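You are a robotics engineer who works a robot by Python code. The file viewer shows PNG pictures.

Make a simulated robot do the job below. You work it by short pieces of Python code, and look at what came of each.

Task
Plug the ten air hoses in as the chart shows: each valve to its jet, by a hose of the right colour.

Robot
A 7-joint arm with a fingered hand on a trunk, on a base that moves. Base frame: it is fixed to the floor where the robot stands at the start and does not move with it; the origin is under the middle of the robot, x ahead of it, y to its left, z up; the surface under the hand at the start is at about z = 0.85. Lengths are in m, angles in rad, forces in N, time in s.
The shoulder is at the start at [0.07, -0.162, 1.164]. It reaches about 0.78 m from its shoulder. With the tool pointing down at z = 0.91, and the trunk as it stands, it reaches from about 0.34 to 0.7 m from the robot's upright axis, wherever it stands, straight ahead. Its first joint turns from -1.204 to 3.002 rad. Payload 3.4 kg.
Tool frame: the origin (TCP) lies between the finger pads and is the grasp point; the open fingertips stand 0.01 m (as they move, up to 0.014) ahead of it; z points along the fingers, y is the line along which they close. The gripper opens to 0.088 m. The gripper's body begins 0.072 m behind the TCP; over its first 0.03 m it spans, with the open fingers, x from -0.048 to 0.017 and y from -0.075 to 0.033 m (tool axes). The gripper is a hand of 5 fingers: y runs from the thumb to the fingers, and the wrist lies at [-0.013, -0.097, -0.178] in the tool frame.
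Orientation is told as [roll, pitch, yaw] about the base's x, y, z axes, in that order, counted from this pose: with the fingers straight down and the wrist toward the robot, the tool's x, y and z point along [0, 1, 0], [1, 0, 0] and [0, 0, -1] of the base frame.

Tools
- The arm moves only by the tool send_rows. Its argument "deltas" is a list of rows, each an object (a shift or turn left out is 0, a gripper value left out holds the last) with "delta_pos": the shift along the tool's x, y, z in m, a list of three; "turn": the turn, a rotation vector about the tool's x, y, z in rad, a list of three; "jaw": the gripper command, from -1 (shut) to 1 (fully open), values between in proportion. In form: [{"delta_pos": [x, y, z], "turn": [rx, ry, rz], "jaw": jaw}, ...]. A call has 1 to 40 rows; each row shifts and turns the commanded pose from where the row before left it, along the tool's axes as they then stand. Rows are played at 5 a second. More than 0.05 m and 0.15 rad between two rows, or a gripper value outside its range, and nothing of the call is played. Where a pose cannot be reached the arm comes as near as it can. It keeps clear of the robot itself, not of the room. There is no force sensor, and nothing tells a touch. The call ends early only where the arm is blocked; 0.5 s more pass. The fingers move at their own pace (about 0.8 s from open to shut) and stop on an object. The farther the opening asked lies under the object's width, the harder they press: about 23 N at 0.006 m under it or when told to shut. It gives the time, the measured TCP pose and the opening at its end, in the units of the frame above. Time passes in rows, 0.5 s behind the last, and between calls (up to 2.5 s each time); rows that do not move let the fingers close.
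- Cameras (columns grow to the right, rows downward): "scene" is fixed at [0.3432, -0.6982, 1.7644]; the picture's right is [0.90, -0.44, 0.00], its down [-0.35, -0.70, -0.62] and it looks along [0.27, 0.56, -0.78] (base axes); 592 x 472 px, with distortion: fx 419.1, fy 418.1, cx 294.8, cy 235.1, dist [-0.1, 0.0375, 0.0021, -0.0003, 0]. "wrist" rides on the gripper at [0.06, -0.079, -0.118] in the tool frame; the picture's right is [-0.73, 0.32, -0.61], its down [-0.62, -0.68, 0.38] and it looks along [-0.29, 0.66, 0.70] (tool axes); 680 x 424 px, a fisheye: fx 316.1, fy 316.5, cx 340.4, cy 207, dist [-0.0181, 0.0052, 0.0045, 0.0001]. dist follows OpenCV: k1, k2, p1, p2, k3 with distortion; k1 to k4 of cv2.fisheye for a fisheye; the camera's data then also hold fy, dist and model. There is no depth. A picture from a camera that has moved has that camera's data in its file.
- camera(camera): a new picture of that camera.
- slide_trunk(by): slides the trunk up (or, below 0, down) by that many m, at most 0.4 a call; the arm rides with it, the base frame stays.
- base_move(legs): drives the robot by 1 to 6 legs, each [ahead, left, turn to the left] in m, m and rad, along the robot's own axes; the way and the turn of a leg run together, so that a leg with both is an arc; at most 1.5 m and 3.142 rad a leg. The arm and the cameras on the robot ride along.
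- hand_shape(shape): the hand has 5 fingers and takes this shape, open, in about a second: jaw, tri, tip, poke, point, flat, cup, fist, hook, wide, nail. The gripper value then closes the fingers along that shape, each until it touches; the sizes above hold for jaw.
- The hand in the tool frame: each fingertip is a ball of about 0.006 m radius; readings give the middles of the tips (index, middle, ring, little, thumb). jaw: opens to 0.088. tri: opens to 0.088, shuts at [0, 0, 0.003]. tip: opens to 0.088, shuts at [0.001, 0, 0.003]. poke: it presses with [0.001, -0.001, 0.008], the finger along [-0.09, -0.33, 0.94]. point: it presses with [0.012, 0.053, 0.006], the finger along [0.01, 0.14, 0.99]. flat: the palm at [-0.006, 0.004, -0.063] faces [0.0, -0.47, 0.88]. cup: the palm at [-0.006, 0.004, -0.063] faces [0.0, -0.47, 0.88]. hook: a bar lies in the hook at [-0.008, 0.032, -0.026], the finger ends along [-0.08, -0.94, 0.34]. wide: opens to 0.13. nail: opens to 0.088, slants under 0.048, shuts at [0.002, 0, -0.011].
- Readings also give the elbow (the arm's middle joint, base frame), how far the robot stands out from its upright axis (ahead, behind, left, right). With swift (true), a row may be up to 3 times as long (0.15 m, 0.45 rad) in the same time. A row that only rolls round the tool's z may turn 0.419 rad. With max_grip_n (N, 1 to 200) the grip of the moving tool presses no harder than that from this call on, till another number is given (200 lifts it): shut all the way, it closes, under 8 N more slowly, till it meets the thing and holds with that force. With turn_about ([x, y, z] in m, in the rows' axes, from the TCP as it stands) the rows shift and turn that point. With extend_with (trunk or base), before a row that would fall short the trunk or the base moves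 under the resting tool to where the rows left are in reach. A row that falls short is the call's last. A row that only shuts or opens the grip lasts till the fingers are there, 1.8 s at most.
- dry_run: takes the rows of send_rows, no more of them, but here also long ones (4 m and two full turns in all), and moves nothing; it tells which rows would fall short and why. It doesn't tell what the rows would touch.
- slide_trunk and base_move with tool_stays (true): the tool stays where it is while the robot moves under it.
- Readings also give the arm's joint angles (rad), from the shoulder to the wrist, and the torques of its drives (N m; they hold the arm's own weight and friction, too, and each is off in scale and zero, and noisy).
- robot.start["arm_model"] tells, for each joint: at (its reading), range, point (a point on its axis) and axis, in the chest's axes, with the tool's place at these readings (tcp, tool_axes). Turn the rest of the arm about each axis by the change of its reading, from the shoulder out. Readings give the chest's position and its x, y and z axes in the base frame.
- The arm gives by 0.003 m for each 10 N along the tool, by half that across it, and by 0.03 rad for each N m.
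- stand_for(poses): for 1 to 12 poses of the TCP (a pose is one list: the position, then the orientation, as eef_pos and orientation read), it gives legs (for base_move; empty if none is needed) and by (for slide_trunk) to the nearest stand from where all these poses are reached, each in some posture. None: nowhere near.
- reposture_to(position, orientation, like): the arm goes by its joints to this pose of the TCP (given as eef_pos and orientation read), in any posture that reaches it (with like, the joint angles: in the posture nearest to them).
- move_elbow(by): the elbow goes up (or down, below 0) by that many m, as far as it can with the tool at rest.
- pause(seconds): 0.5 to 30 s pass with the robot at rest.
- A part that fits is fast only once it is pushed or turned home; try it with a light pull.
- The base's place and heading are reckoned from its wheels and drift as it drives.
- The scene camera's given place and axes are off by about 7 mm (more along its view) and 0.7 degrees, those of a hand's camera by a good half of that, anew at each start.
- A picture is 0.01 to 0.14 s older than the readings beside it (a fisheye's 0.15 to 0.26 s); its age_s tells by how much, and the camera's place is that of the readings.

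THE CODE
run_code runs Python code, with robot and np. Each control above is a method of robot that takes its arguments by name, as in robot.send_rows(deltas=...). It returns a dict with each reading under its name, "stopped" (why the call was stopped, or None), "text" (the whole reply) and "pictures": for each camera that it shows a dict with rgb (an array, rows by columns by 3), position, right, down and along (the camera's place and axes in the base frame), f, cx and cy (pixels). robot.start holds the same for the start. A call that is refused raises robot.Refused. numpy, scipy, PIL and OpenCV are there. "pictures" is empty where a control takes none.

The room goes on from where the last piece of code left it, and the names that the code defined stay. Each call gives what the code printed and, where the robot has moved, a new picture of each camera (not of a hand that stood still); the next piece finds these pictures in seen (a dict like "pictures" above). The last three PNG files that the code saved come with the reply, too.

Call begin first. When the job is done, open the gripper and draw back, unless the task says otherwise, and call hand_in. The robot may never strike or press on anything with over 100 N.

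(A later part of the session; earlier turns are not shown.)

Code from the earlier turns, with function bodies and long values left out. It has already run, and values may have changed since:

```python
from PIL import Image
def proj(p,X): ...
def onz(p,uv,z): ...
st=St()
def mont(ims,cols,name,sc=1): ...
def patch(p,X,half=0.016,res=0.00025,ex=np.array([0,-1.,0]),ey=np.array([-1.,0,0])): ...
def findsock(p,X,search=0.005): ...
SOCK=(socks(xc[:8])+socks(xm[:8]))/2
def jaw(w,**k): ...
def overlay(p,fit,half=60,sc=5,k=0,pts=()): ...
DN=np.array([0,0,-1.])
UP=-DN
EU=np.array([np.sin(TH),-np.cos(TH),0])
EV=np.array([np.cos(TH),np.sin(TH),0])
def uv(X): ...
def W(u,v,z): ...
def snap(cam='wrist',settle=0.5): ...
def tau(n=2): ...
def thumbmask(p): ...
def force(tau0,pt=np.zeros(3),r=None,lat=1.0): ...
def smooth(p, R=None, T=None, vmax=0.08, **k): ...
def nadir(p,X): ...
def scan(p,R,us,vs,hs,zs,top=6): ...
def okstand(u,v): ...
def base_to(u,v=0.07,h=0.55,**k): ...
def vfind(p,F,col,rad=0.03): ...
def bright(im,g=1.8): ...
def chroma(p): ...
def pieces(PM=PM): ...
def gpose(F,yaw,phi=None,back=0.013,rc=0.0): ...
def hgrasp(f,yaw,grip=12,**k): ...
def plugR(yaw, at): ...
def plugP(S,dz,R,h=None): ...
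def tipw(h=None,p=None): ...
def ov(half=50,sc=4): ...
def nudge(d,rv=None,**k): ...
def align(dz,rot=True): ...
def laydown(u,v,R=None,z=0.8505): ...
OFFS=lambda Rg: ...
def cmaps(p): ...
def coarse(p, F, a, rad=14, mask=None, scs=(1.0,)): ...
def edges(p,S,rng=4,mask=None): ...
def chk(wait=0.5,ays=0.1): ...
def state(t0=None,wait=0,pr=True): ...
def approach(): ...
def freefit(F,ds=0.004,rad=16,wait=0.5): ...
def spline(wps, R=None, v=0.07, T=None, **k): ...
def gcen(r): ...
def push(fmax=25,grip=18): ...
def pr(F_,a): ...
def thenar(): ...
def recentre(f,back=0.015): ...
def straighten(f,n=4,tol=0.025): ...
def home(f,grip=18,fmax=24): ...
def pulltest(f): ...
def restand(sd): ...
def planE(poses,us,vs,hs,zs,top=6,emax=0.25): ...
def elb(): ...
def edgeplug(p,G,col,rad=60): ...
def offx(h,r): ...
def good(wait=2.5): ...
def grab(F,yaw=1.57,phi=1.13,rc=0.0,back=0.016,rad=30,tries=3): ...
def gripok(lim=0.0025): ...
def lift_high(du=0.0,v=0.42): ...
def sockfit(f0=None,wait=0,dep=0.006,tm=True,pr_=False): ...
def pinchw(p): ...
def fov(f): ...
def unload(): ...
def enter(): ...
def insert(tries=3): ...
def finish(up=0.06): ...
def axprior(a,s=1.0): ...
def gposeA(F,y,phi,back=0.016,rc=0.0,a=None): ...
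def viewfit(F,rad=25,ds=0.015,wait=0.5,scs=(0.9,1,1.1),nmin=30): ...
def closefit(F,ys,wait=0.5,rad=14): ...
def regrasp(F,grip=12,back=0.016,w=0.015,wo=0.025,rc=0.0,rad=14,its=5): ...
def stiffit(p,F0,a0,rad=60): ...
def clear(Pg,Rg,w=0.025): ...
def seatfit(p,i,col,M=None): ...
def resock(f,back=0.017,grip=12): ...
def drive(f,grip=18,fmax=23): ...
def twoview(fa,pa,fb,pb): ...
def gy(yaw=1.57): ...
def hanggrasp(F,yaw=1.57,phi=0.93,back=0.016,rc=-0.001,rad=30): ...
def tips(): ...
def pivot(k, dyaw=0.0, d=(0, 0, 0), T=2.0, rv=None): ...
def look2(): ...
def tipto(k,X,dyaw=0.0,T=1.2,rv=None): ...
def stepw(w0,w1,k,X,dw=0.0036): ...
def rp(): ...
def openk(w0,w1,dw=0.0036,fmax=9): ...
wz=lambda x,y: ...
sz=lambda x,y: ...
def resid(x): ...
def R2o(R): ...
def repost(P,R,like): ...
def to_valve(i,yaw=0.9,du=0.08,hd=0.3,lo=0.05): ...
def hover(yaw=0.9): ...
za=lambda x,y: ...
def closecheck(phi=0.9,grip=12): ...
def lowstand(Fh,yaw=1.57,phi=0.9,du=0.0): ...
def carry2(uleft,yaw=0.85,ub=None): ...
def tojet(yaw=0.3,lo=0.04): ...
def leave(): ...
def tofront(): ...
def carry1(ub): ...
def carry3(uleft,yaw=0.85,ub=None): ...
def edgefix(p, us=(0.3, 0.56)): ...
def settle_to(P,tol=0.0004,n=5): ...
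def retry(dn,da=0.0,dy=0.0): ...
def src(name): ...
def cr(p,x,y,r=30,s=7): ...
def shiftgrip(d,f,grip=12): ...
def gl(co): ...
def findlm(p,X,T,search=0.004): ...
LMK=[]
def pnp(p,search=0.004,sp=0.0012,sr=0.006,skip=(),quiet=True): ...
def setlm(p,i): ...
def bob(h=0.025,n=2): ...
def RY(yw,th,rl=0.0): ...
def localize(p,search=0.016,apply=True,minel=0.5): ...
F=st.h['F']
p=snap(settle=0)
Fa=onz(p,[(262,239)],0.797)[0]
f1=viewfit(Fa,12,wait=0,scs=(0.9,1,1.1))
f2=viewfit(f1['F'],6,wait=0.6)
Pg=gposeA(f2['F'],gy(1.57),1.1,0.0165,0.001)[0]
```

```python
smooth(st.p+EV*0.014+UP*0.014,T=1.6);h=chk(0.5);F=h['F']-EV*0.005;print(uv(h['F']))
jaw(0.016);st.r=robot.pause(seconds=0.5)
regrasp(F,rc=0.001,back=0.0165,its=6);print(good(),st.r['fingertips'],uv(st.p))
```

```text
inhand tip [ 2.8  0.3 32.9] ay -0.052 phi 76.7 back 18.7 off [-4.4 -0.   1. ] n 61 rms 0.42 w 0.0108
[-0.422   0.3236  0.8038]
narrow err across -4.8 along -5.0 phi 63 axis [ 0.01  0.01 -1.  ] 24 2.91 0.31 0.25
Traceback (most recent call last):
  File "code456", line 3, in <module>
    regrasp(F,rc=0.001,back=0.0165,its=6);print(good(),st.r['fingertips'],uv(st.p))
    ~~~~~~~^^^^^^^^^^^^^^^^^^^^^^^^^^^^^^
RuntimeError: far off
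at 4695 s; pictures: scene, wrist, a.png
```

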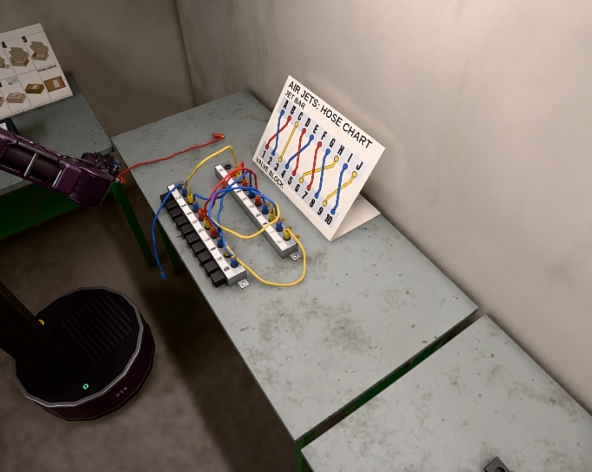

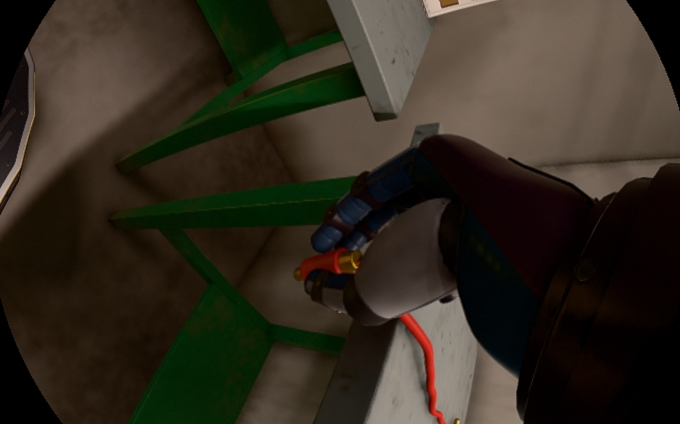

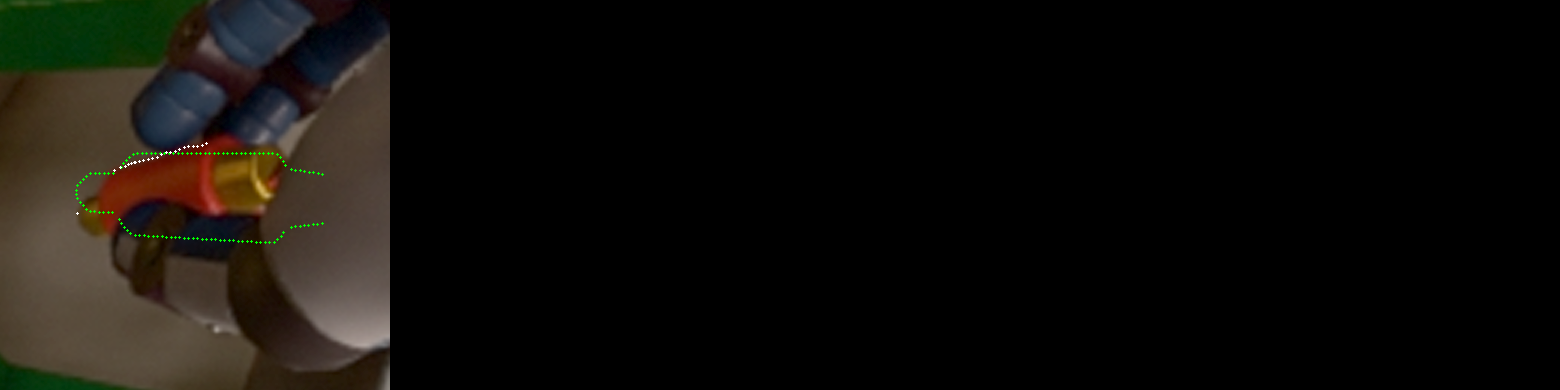

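```python
jaw(0.024);f1=viewfit(W(-0.422,0.317,0.807),16,wait=1.0,scs=(0.95,1,1.05));print(uv(st.p))
mont([bright(overlay(f1['p'],f1,65,5),1.4)],1,'a.png')
```

```text
view [-0.422   0.3156  0.8034] axis [ 0.    0.01 -1.  ] n 97 0.24 bias 0.49 sc 1.05
[-0.4221  0.3171  0.8229]
at 4698 s; pictures: scene, wrist, a.png
```

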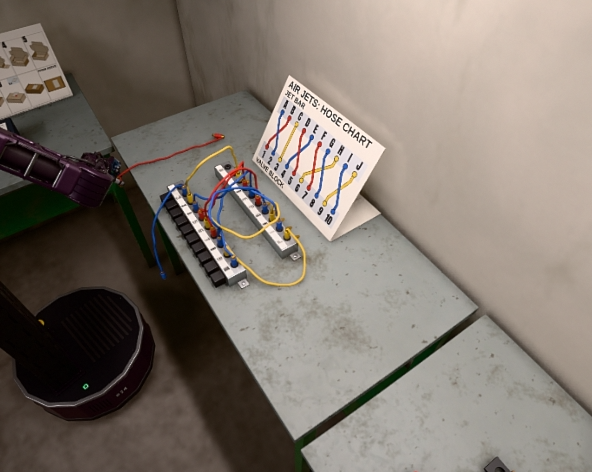

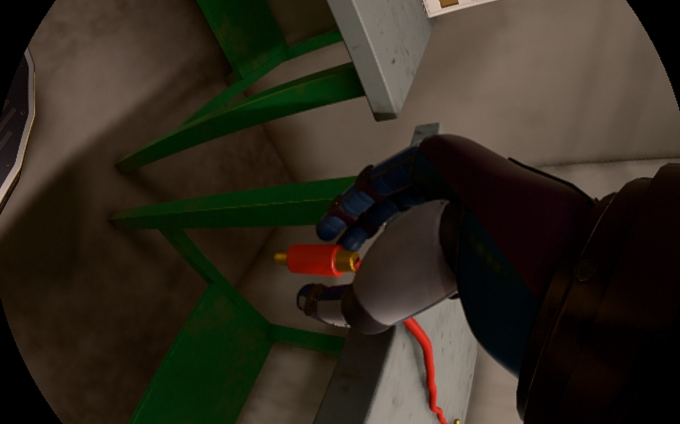

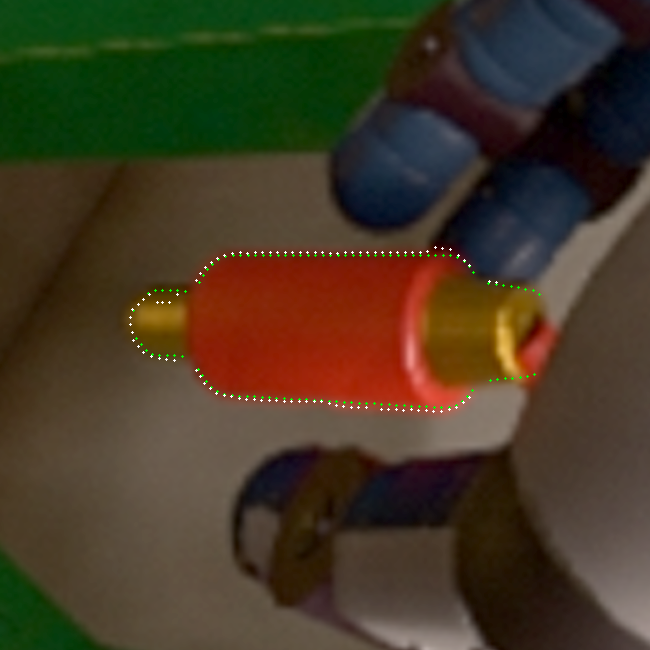

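```python
smooth(st.p-EV*0.002+DN*0.001,T=1.0)
regrasp(f1['F'],rc=0.0009,back=0.0165,its=6);print(good(),st.r['fingertips'],uv(st.p))
```

```text
narrow err across -0.6 along -0.4 phi 63 axis [ 0.08  0.07 -0.99] 69 0.27 0.46 0.71
   free y 2.0 95
narrow err across -0.3 along 0.7 phi 63 axis [ 0.04  0.08 -1.  ] 70 0.5 0.36 0.81
inhand tip [ 7.5 -1.1 32. ] ay -0.063 phi 76.8 back 19.1 off [ 0.8 -0.  -0.2] n 67 rms 0.2 w 0.0117
inhand tip [ 7.  -1.5 31.8] ay -0.071 phi 77.2 back 18.6 off [ 0.8 -0.  -0.2] n 67 rms 0.23 w 0.0116
POOR off 0.8 0.8 dy 2.7 w 0.0116
(np.False_, np.float64(0.0007977840145781528), np.float64(0.0026999999999999993)) [[0.0069, 0.0113, 0.0034], [-0.0081, 0.0086, 0.002], [-0.0207, -0.0035, -0.0549], [-0.0312, -0.0049, -0.0588], [-0.0006, -0.0105, 0.0011]] [-0.4221  0.3154  0.8221]
at 4711 s; pictures: scene, wrist, a.png
```

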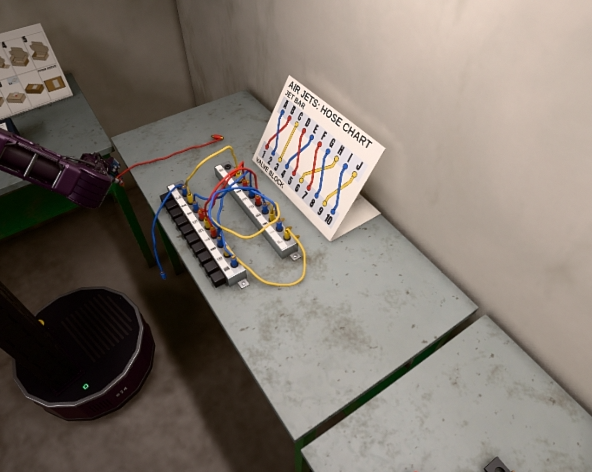

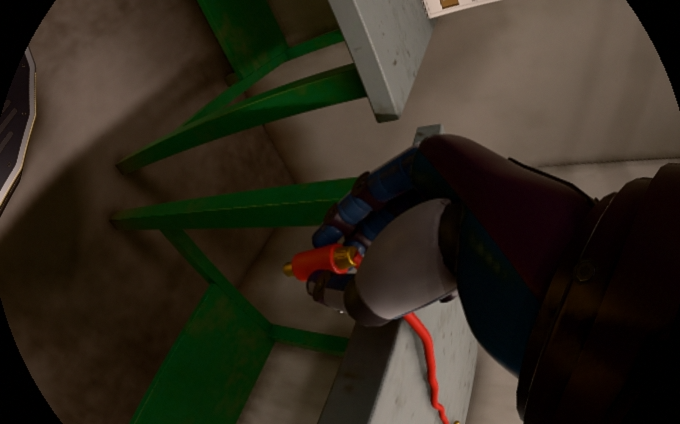

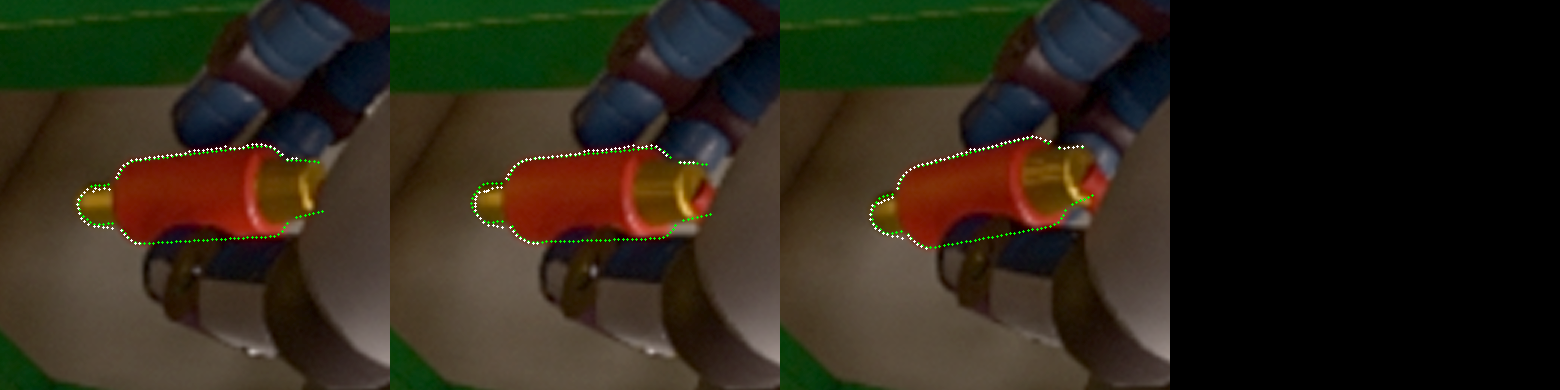

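```python
smooth(st.p+UP*0.07+EV*0.01,T=2)
for k in range(3): good(3);print(np.array(st.r['fingertips'])[[0,1,4]].tolist())
mont([ov(70,5)],1,'a.png')
```

```text
inhand tip [ 8.8 -1.1 32.4] ay -0.057 phi 75.5 back 18.8 off [ 1.   0.1 -0.3] n 67 rms 0.28 w 0.0079
POOR off 0.4 1.0 dy 2.6 w 0.0079
[[0.0076, 0.011, 0.0025], [-0.0084, 0.0084, 0.003], [0.0004, -0.0105, 0.0024]]
inhand tip [ 8.9 -1.3 32. ] ay -0.062 phi 75.2 back 18.5 off [ 1.   0.  -0.3] n 66 rms 0.22 w 0.0079
POOR off 1.0 1.0 dy 2.6 w 0.0079
[[0.0076, 0.011, 0.0025], [-0.0084, 0.0084, 0.003], [0.0004, -0.0105, 0.0024]]
inhand tip [ 8.8 -1.1 32.4] ay -0.057 phi 75.5 back 18.8 off [ 1.   0.  -0.3] n 67 rms 0.23 w 0.0079
POOR off 1.0 1.0 dy 2.6 w 0.0079
[[0.0076, 0.011, 0.0025], [-0.0084, 0.0084, 0.003], [0.0004, -0.0105, 0.0024]]
at 4723 s; pictures: scene, wrist, a.png
```

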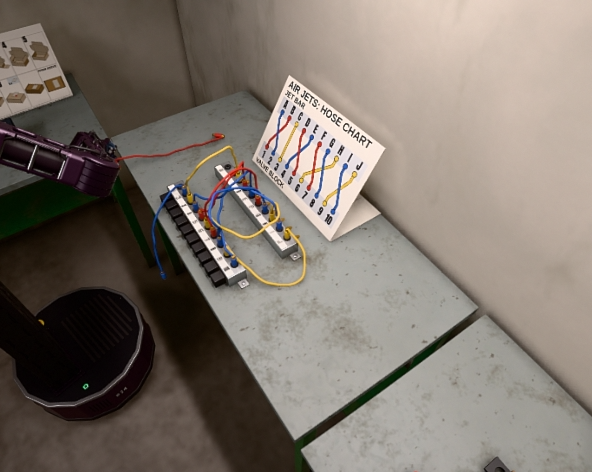

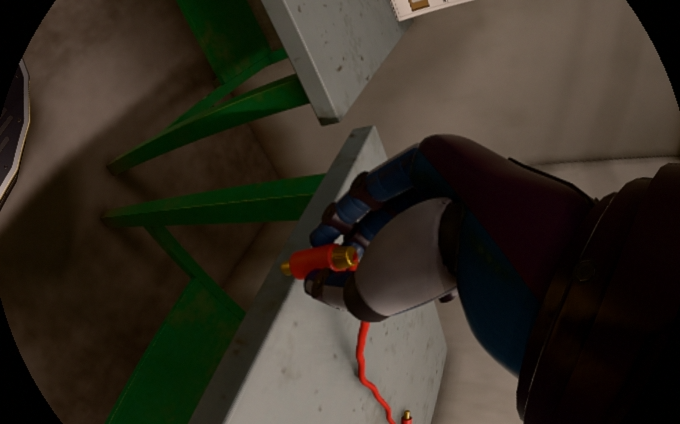

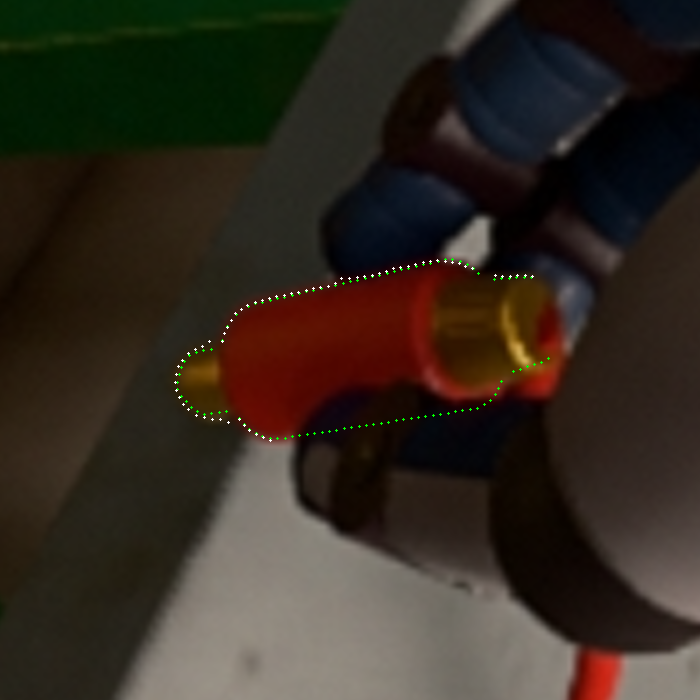

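```python
lift_high();good(3);print(np.array(st.r['fingertips'])[[0,1,4]].tolist());mont([ov(70,5)],1,'a.png')
```

```text
inhand tip [ 8.6 -0.9 32.4] ay -0.05 phi 76.0 back 18.7 off [ 1.1  0.1 -0.3] n 66 rms 0.27 w 0.0078
base u,v,h [-0.321 -0.123  0.255] stop None
inhand tip [ 9.5 -1.5 31.6] ay -0.069 phi 74.2 back 18.3 off [ 1.2  0.  -0.3] n 68 rms 0.24 w 0.0076
inhand tip [ 9.7 -1.5 31.5] ay -0.072 phi 73.8 back 18.3 off [ 1.1  0.1 -0.3] n 69 rms 0.23 w 0.0076
POOR off 1.2 1.2 dy 2.6 w 0.0076
[[0.0076, 0.011, 0.0025], [-0.0084, 0.0084, 0.003], [0.0004, -0.0105, 0.0024]]
at 4739 s; pictures: scene, wrist, a.png
```

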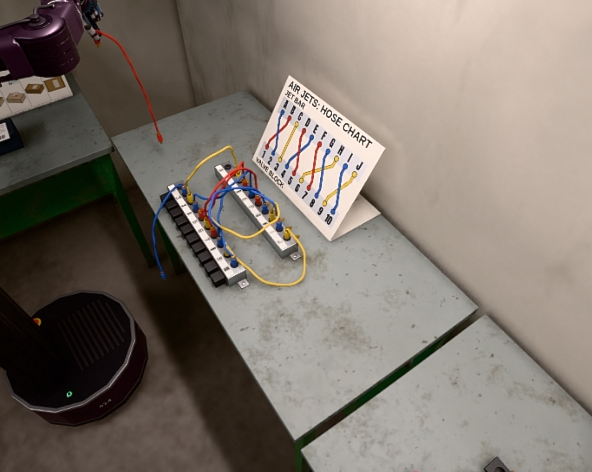

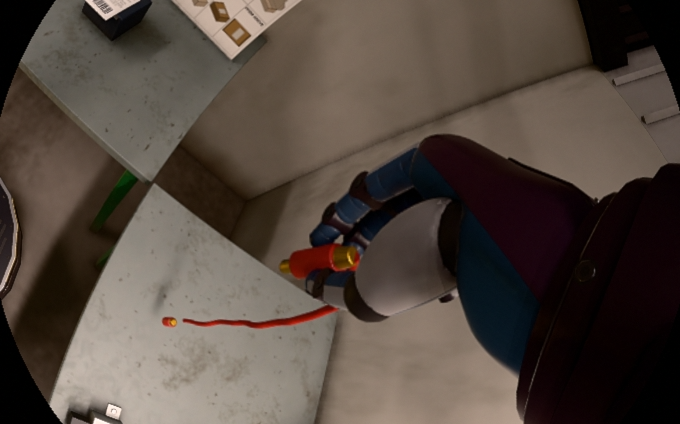

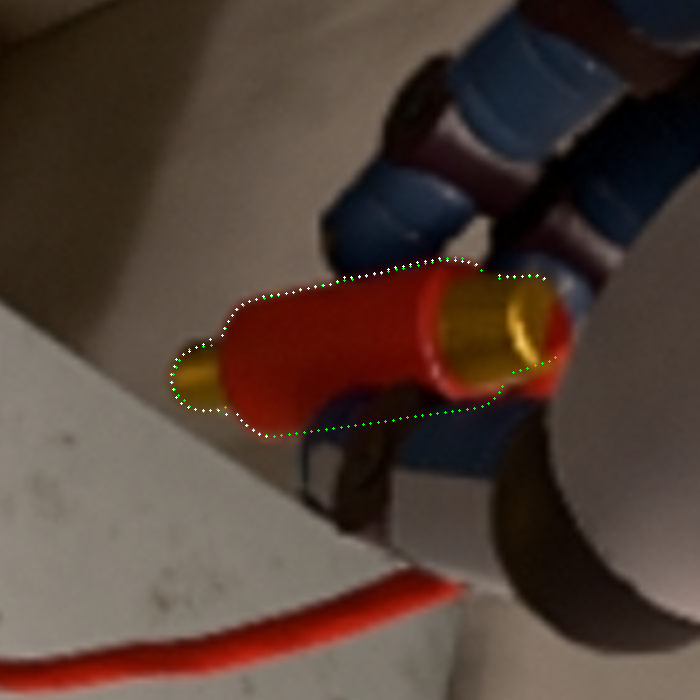

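```python
LMK.clear()
to_valve(0,yaw=0.8,lo=0.04)
R_=plugR(0.8,st.h['at']);smooth(plugP(SOCK[0],0.045,R_),R_,T=1.6);h=chk(0.5);localize(st.hp,search=0.014,minel=0.35);state()
print(np.array(st.r['fingertips'])[[0,1,4]].tolist(),offx(st.h,st.r));mont([ov(70,5)],1,'a.png')
```

```text
base u,v,h [-0.319 -0.217  0.251] stop None
inhand tip [ 9.7 -1.6 31.6] ay -0.072 phi 73.6 back 18.3 off [ 1.1  0.  -0.3] n 67 rms 0.25 w 0.0076
inhand tip [10.  -1.6 31.5] ay -0.074 phi 73.2 back 18.4 off [ 1.2  0.1 -0.3] n 70 rms 0.34 w 0.0076
base u,v,h [-0.162 -0.22   0.31 ] stop None
inhand tip [ 9.9 -1.6 31.3] ay -0.075 phi 73.2 back 18.2 off [ 1.1  0.  -0.3] n 70 rms 0.34 w 0.0075
inhand tip [10.9 -2.4 30.6] ay -0.1 phi 70.8 back 17.9 off [ 1.   0.1 -0.3] n 69 rms 0.42 w 0.0075
base u,v,h [-0.138 -0.142  0.309] stop None
inhand tip [ 9.5 -2.  32.7] ay -0.111 phi 72.6 back 19.2 off [ 0.3  0.  -0.1] n 70 rms 0.3 w 0.007
inhand tip [10.2 -2.2 31.7] ay -0.098 phi 73.3 back 18.3 off [ 1.4  0.1 -0.4] n 69 rms 0.34 w 0.007
localize [0] [0.84] shift mm [-3.2925 -3.0946] rot 0.0 rms mm 0.0
pnp: none
tip [-17.3  -4.1  50.4] a [0.   0.02] tt [10.2 -2.3 31.7] phi 73 F [0. 0. 0.] z 83.7 w 0.007 n 69 0.31
inhand tip [10.6 -2.6 31.1] ay -0.104 phi 72.9 back 18.0 off [ 1.7  0.  -0.5] n 69 rms 0.29 w 0.007
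localize [0] [0.76] shift mm [0.1145 1.5663] rot 0.0 rms mm 0.0
pnp: none
tip [-0.2  0.6 44.8] a [ 0.01 -0.01] tt [10.6 -2.6 31.1] phi 73 F [0. 0. 0.] z 77.7 w 0.007 n 68 0.27
[[0.0079, 0.0112, 0.0045], [-0.0083, 0.0075, 0.0027], [0.0002, -0.0104, 0.0021]] 0.0018140488149862577
at 4772 s; pictures: scene, wrist, a.png
```

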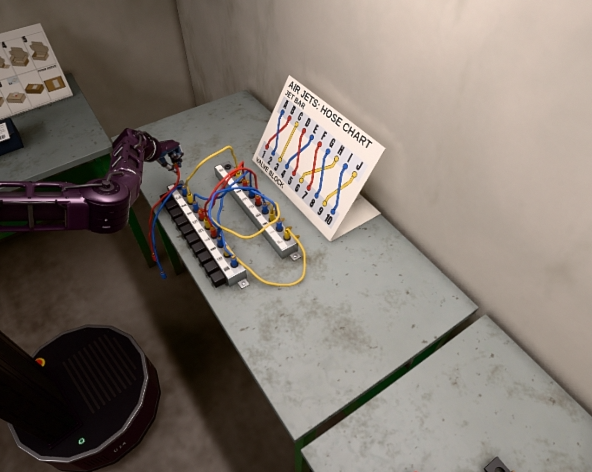

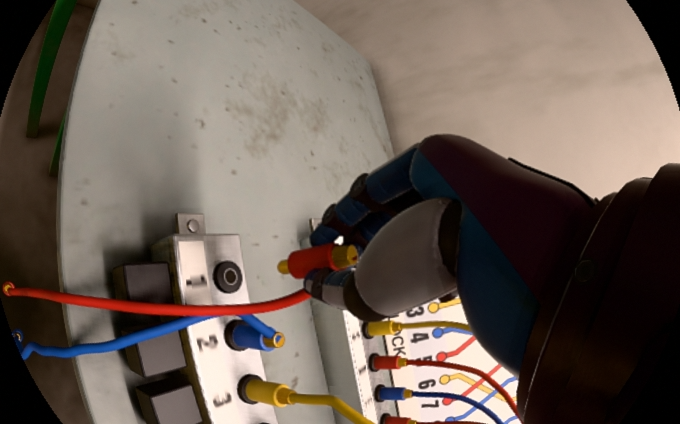

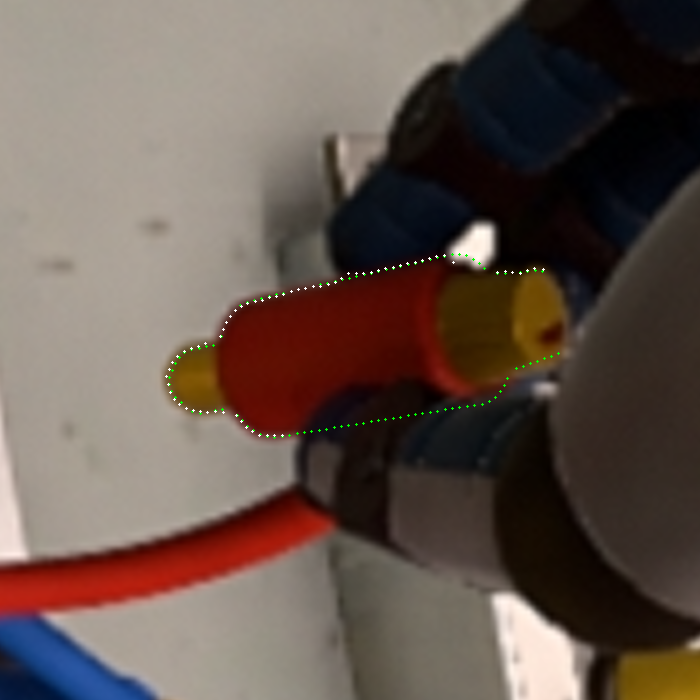

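```python
setlm(st.hp,0)
R_=plugR(0.8,st.h['at']);smooth(plugP(SOCK[0],0.018,R_),R_,T=1.6);p=snap(settle=0.5);print([round(float(findsock(p,SOCK[0],0.005)[1]),2)]);pnp(p,quiet=False)
q=dict(p);u_,c_,Y_=findsock(p,SOCK[0],0.004);print(uv(Y_-SOCK[0])*1000)
state();print(st.npnp,np.array(st.r['fingertips'])[[0,1,4]].tolist(),offx(st.h,st.r));mont([ov(70,5)],1,'a.png')
```

```text
pnp sockets 1 labels 0 [ 0. -0.  0. -0. -0.  0.] rms 0.0
labels 2
[0.65]
pnp sockets 0 labels 1 [ 0.  -0.8  0.1 -1.   0.   0.3] rms 0.01
[-0.1961 -0.1944  0.    ]
tip [ 1.6  0.6 17.9] a [ 0.   -0.02] tt [10.9 -2.9 30.8] phi 72 F [0. 0. 0.] z 50.7 w 0.007 n 71 0.42
1 [[0.0079, 0.0112, 0.0045], [-0.0083, 0.0075, 0.0027], [0.0002, -0.0104, 0.0021]] 0.0019529616339121513
at 4776 s; pictures: scene, wrist, c.png, a.png
```

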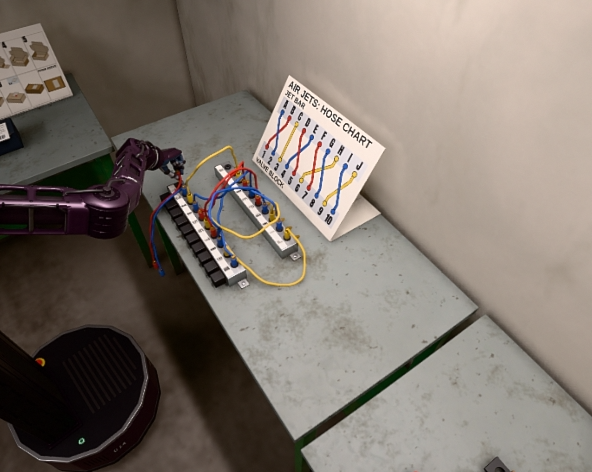

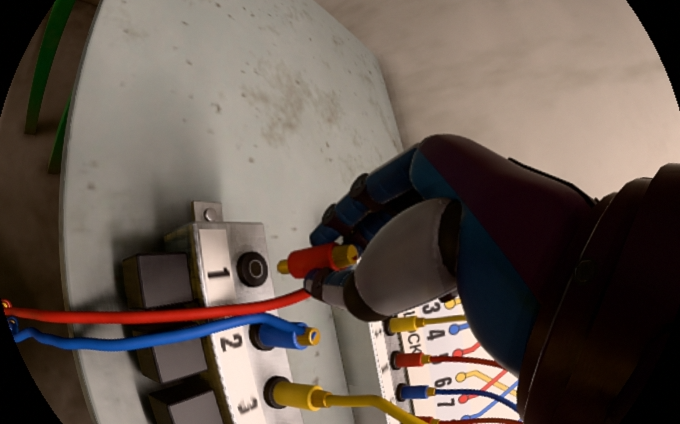

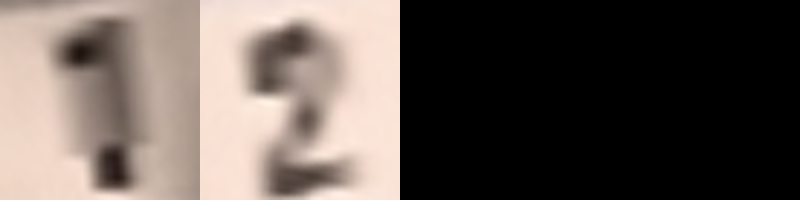

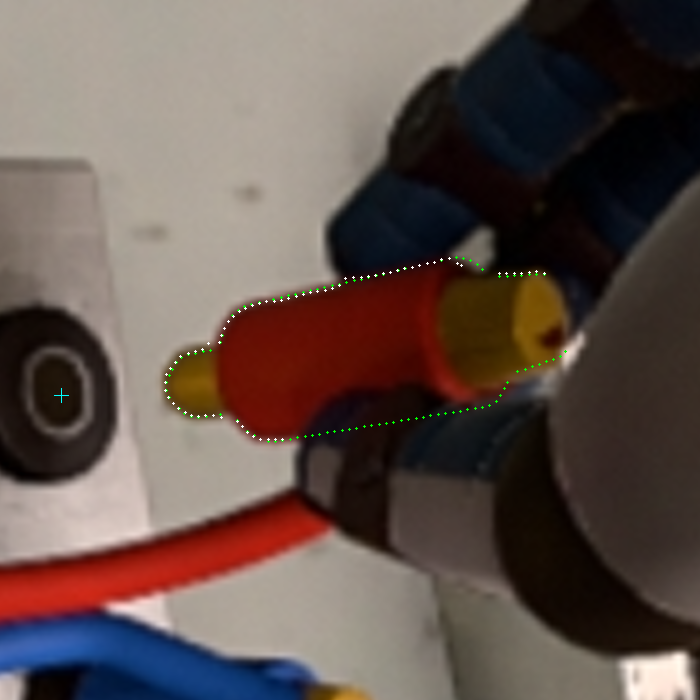

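```python
def setlm2(p,i,extra=()):
    u_,c_,Y_=findsock(p,SOCK[i],0.004);assert c_>0.55;d=Y_-SOCK[i];LMK.clear();ims=[];print('socket',round(float(c_),2),np.round(uv(d)*1000,2))
    for Xl in [W(SOCK[j]@EU,SOCK[j]@EV-0.0225,0.889) for j in range(max(i-1,10*(i//10)),i+3)]+list(extra):
        im=patch(p,Xl+d,half=0.0085);ch=im.max(2).astype(float)-im.min(2)
        if (ch>70).mean()<0.03: LMK.append((Xl,im.astype(np.float32).mean(2)));ims.append(np.array(Image.fromarray(im).resize((200,200))))
    print('labels',len(LMK));mont(ims,5,'c.png')
setlm2(st.hp,0,[W(-0.222,0.439,0.889)])
ok=insert();print(ok,st.npnp,st.r['grip_width'],np.array(st.r['fingertips'])[[0,1,4]].tolist())
```

```text
socket 0.65 [-0.26 -0.19  0.  ]
labels 4
tip [1.2 0.6 6.8] a [ 0.   -0.01] tt [10.9 -3.2 30.8] phi 72 F [0. 0. 0.] z 39.5 w 0.007 n 70 0.5
tip [ 0.1 -1.3  4.5] a [ 0.   -0.02] tt [11.2 -3.8 30.2] phi 72 F [0. 0. 0.] z 36.9 w 0.007 n 69 0.48
tip [-0.2 -0.3  3.1] a [ 0.   -0.04] tt [11.5 -4.  30. ] phi 71 F [0. 0. 0.] z 35.5 w 0.007 n 73 0.52
in dep/dz/F 1.4/-0.1/1.1 1.8/0.2/1.4 4.4/2.2/2.9 4.4/2.8/5.1 tip [ 0.   2.4 -4.4]
jam dep/F/zp/tilt/e 3.7/5/26.4/0.09/2.1 4.1/6/25.8/0.08/1.6 4.8/8/25.3/0.08/0.8 6.1/9/23.7/0.09/0.8 6.2/12/23.5/0.09/0.6 6.2/14/22.3/0.09/0.6 6.5/16/21.4/0.08/1.2 6.8/17/21.9/0.08/0.9 6.7/19/21.1/0.07/1.1 6.7/21/20.8/0.06/0.4 6.7/22/19.8/0.06/0.2 6.7/25/18.8/0.06/0.5
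False 2 0.0053 [[0.0112, 0.0096, 0.004], [-0.0106, 0.0043, 0.0], [-0.0017, -0.0053, -0.0007]]
at 4797 s; pictures: scene, wrist, c.png, a.png
```

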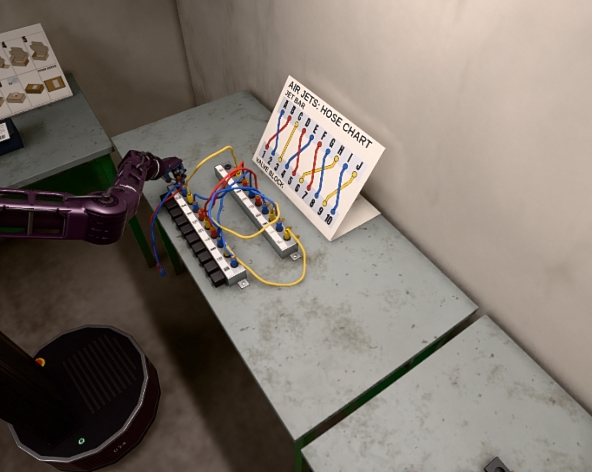

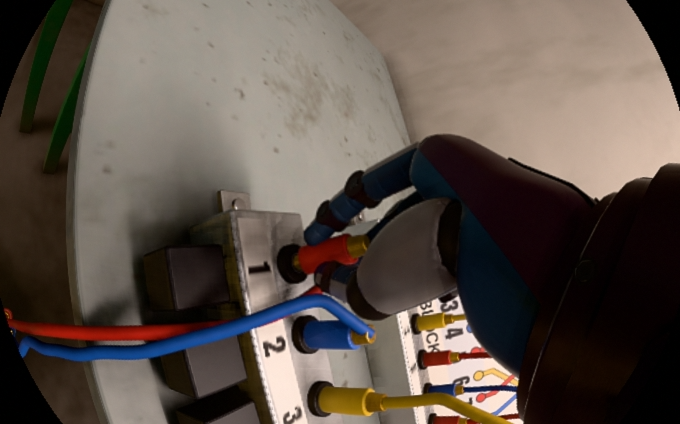

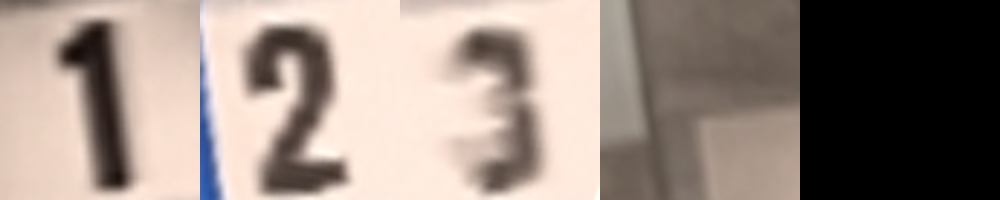

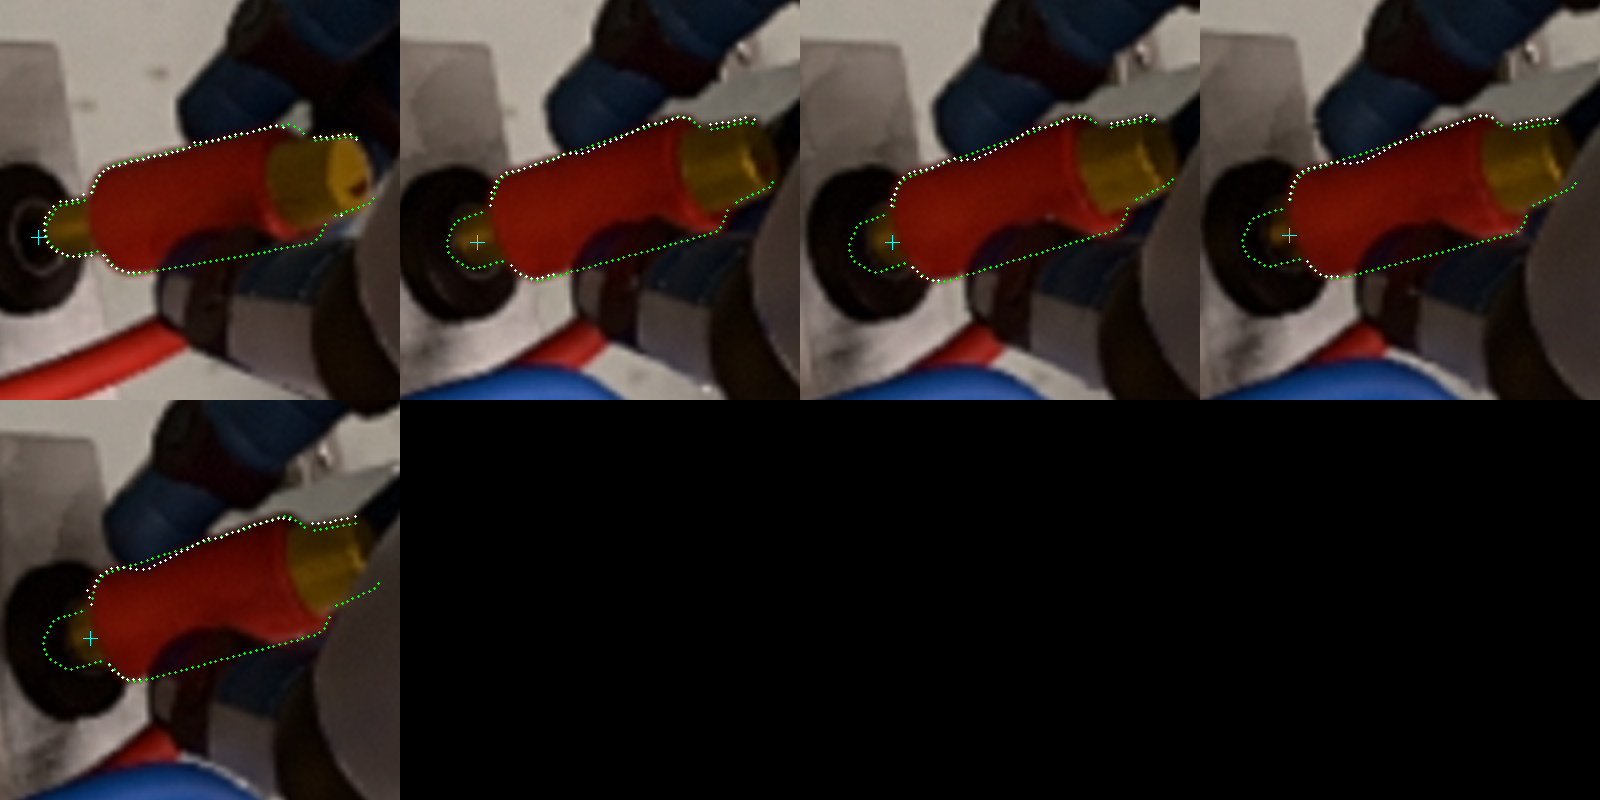

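```python
f=sockfit(st.f,wait=0.5,pr_=True);print(force(st.t0),uv(pinchw(f['p'])-SOCK[0])*1000,np.array(st.r['fingertips'])[[0,1,4]].tolist(),st.npnp)
p=f['p'];print([np.round(uv(p['fp']+p['fR']@np.array(t)-SOCK[0])*1000,1).tolist() for t in st.r['fingertips']]);src('force')
mont([bright(overlay(p,f,80,6),1.5)],1,'a.png')
```

```text
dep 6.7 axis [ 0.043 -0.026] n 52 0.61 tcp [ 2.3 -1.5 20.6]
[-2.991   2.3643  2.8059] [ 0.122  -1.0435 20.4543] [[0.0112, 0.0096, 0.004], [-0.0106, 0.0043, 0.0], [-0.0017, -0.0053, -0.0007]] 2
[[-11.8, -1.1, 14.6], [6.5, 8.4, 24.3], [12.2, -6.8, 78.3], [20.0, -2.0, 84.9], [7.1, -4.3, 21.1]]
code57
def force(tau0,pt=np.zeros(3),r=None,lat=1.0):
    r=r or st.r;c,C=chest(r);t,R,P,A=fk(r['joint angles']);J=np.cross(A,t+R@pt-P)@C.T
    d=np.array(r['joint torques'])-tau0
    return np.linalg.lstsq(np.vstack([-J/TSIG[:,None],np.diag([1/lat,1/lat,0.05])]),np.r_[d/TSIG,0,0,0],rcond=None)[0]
at 4797 s; pictures: scene, wrist, a.png
```

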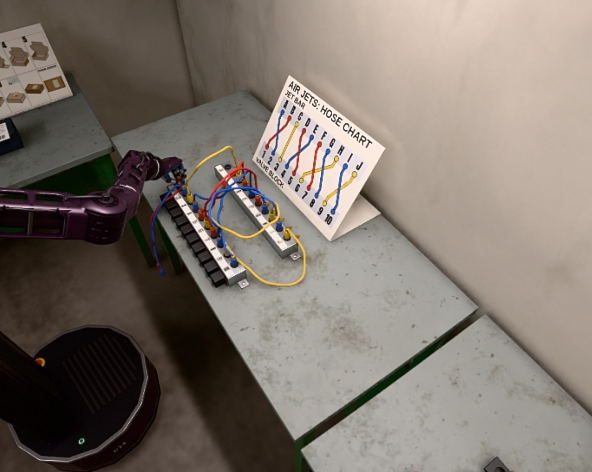

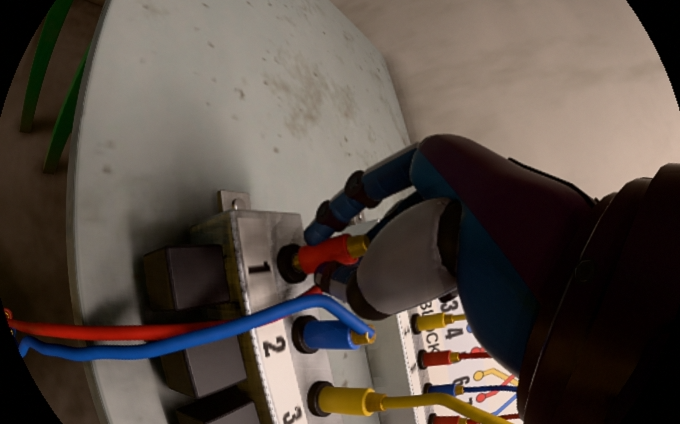

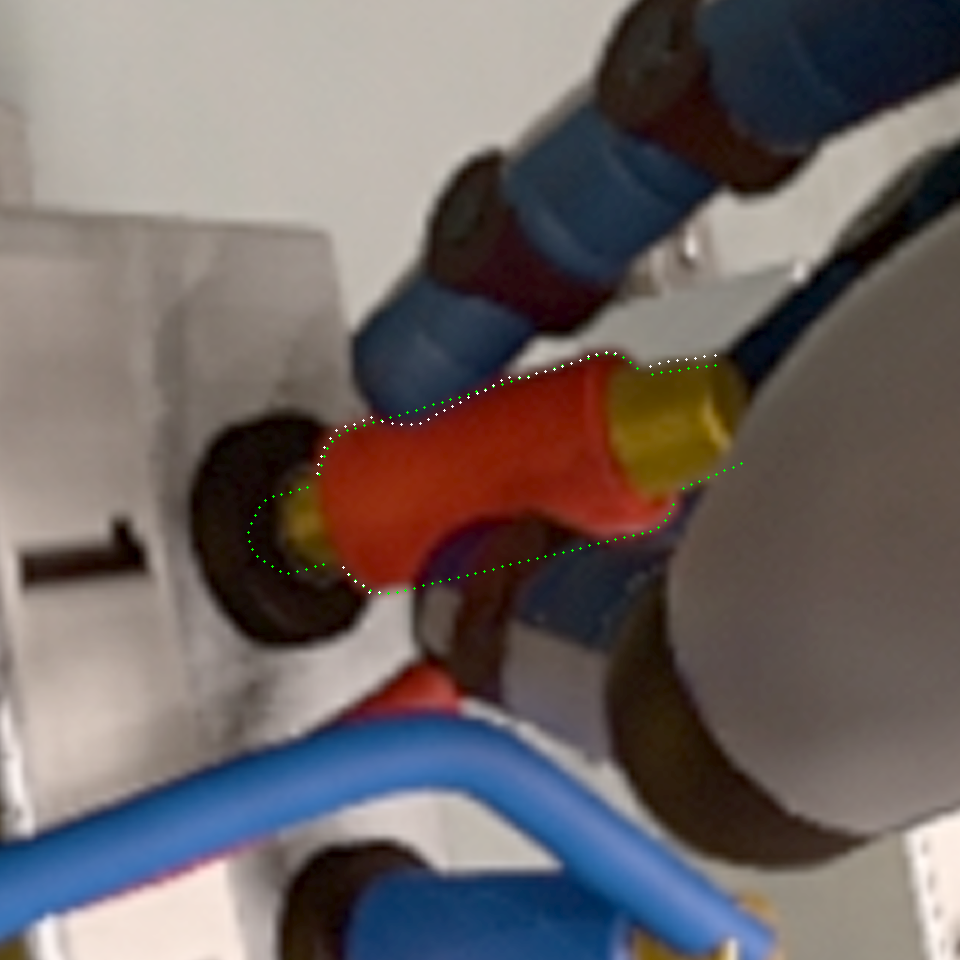

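```python
jaw(0.017);f=sockfit(f,wait=0.6,pr_=True);print(np.array(st.r['fingertips'])[[0,1,4]].tolist(),st.npnp);mont([bright(overlay(f['p'],f,80,5),1.5)],1,'a.png')
```

```text
dep 7.4 axis [-0.098 -0.018] n 42 0.43 tcp [ 2.7  0.2 22. ]
[[0.0078, 0.0137, 0.0032], [-0.0066, 0.0156, 0.0035], [0.0009, -0.015, 0.0033]] 2
at 4800 s; pictures: scene, wrist, a.png
```

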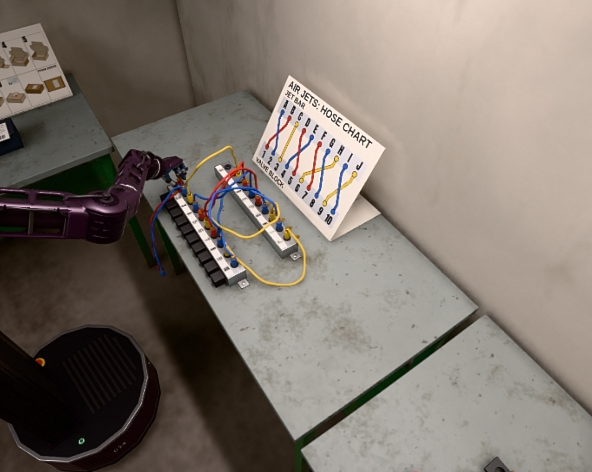

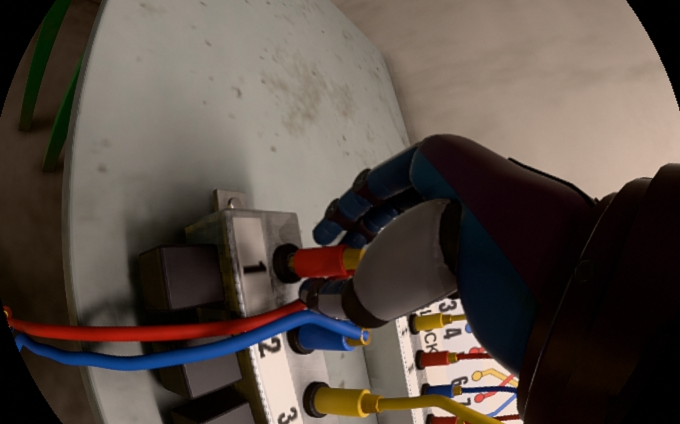

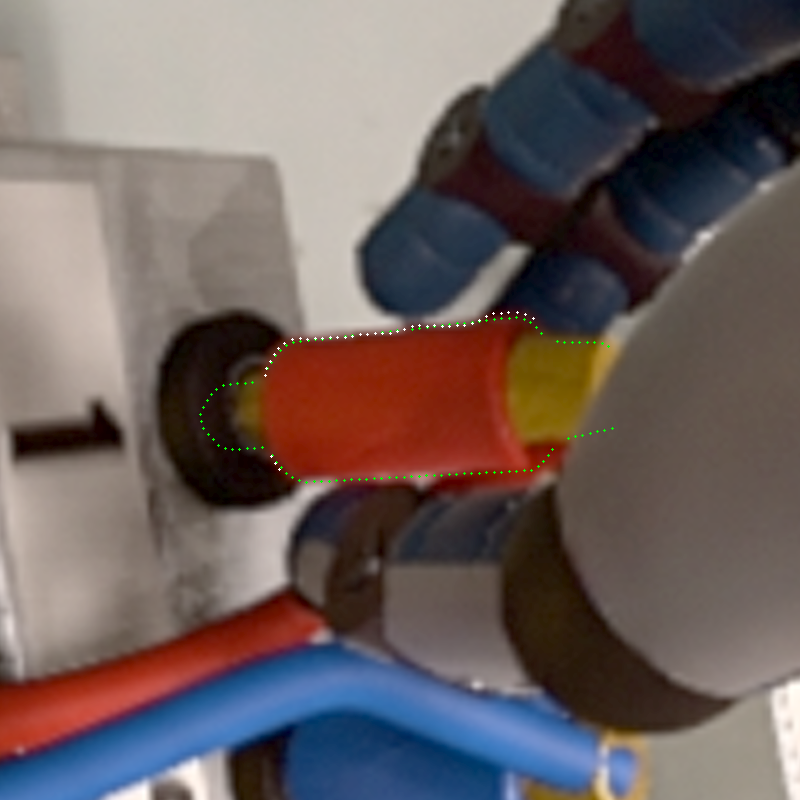

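```python
nudge(-EU*0.0024-EV*0.0007+UP*0.0018);f=sockfit(f,wait=0.6,pr_=True)
st.t0=tau();jaw(0.0,max_grip_n=12);st.offv=np.zeros(3);f=sockfit(f,pr_=True);p=f['p'];print(np.array(st.r['fingertips'])[[0,1,4]].tolist(),uv(pinchw(p)-SOCK[0])*1000,force(st.t0))
mont([bright(overlay(f['p'],f,80,5),1.5)],1,'a.png')
```

```text
dep 7.2 axis [-0.095 -0.021] n 44 0.5 tcp [ 1.4 -0.1 22.5]
dep 7.5 axis [-0.064 -0.031] n 48 0.55 tcp [ 1.6 -0.6 21.5]
[[0.0093, 0.0081, 0.0036], [-0.0079, 0.0089, 0.0028], [-0.0009, -0.0097, 0.0033]] [ 1.8194  0.7721 18.5202] [-0.913  -0.2791 -1.0618]
at 4803 s; pictures: scene, wrist, a.png
```

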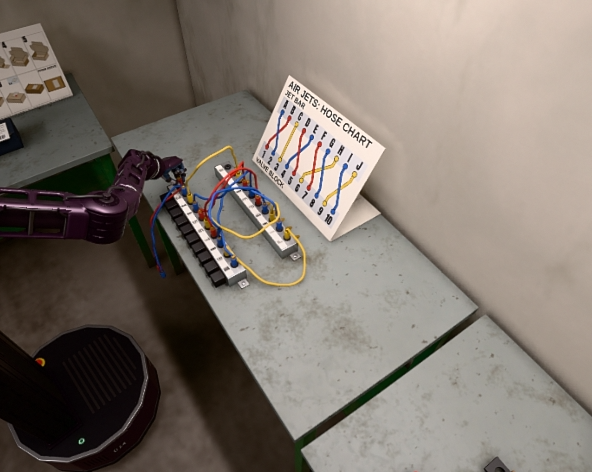

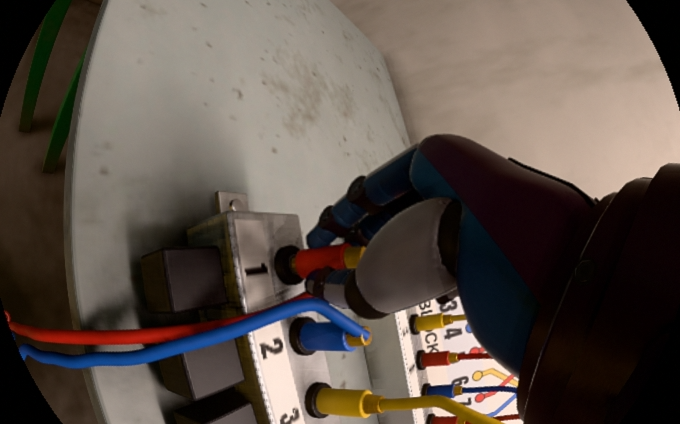

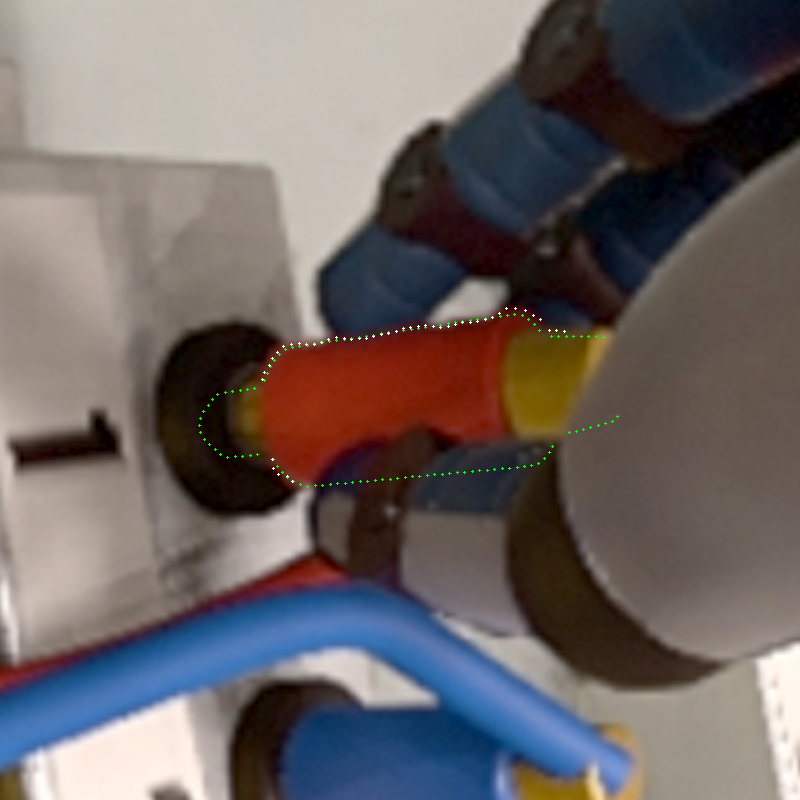

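```python
res,f,im=drive(f);st.f=f;unload();mont(im[-4:],4,'a.png');print(res,st.npnp,np.array(st.r['fingertips'])[[0,1,4]].tolist())
```

```text
home dep/F/zp/tilt/e 7.2/0/18.5/0.03/1.6 7.3/5/19.0/0.02/1.2 7.9/5/17.9/0.01/1.8 8.9/11/17.1/0.03/0.9 9.2/12/16.7/0.04/0.4 13.7/7/12.3/0.04/0.1 13.6/12/12.1/0.04/0.4 13.3/14/12.1/0.03/0.6 13.3/15/11.3/0.03/0.7 13.6/20/11.3/0.03/0.6
home 2 [[0.0046, 0.0108, 0.0047], [-0.0075, 0.0084, 0.0031], [-0.0011, -0.009, 0.0022]]
at 4813 s; pictures: scene, wrist, a.png
```

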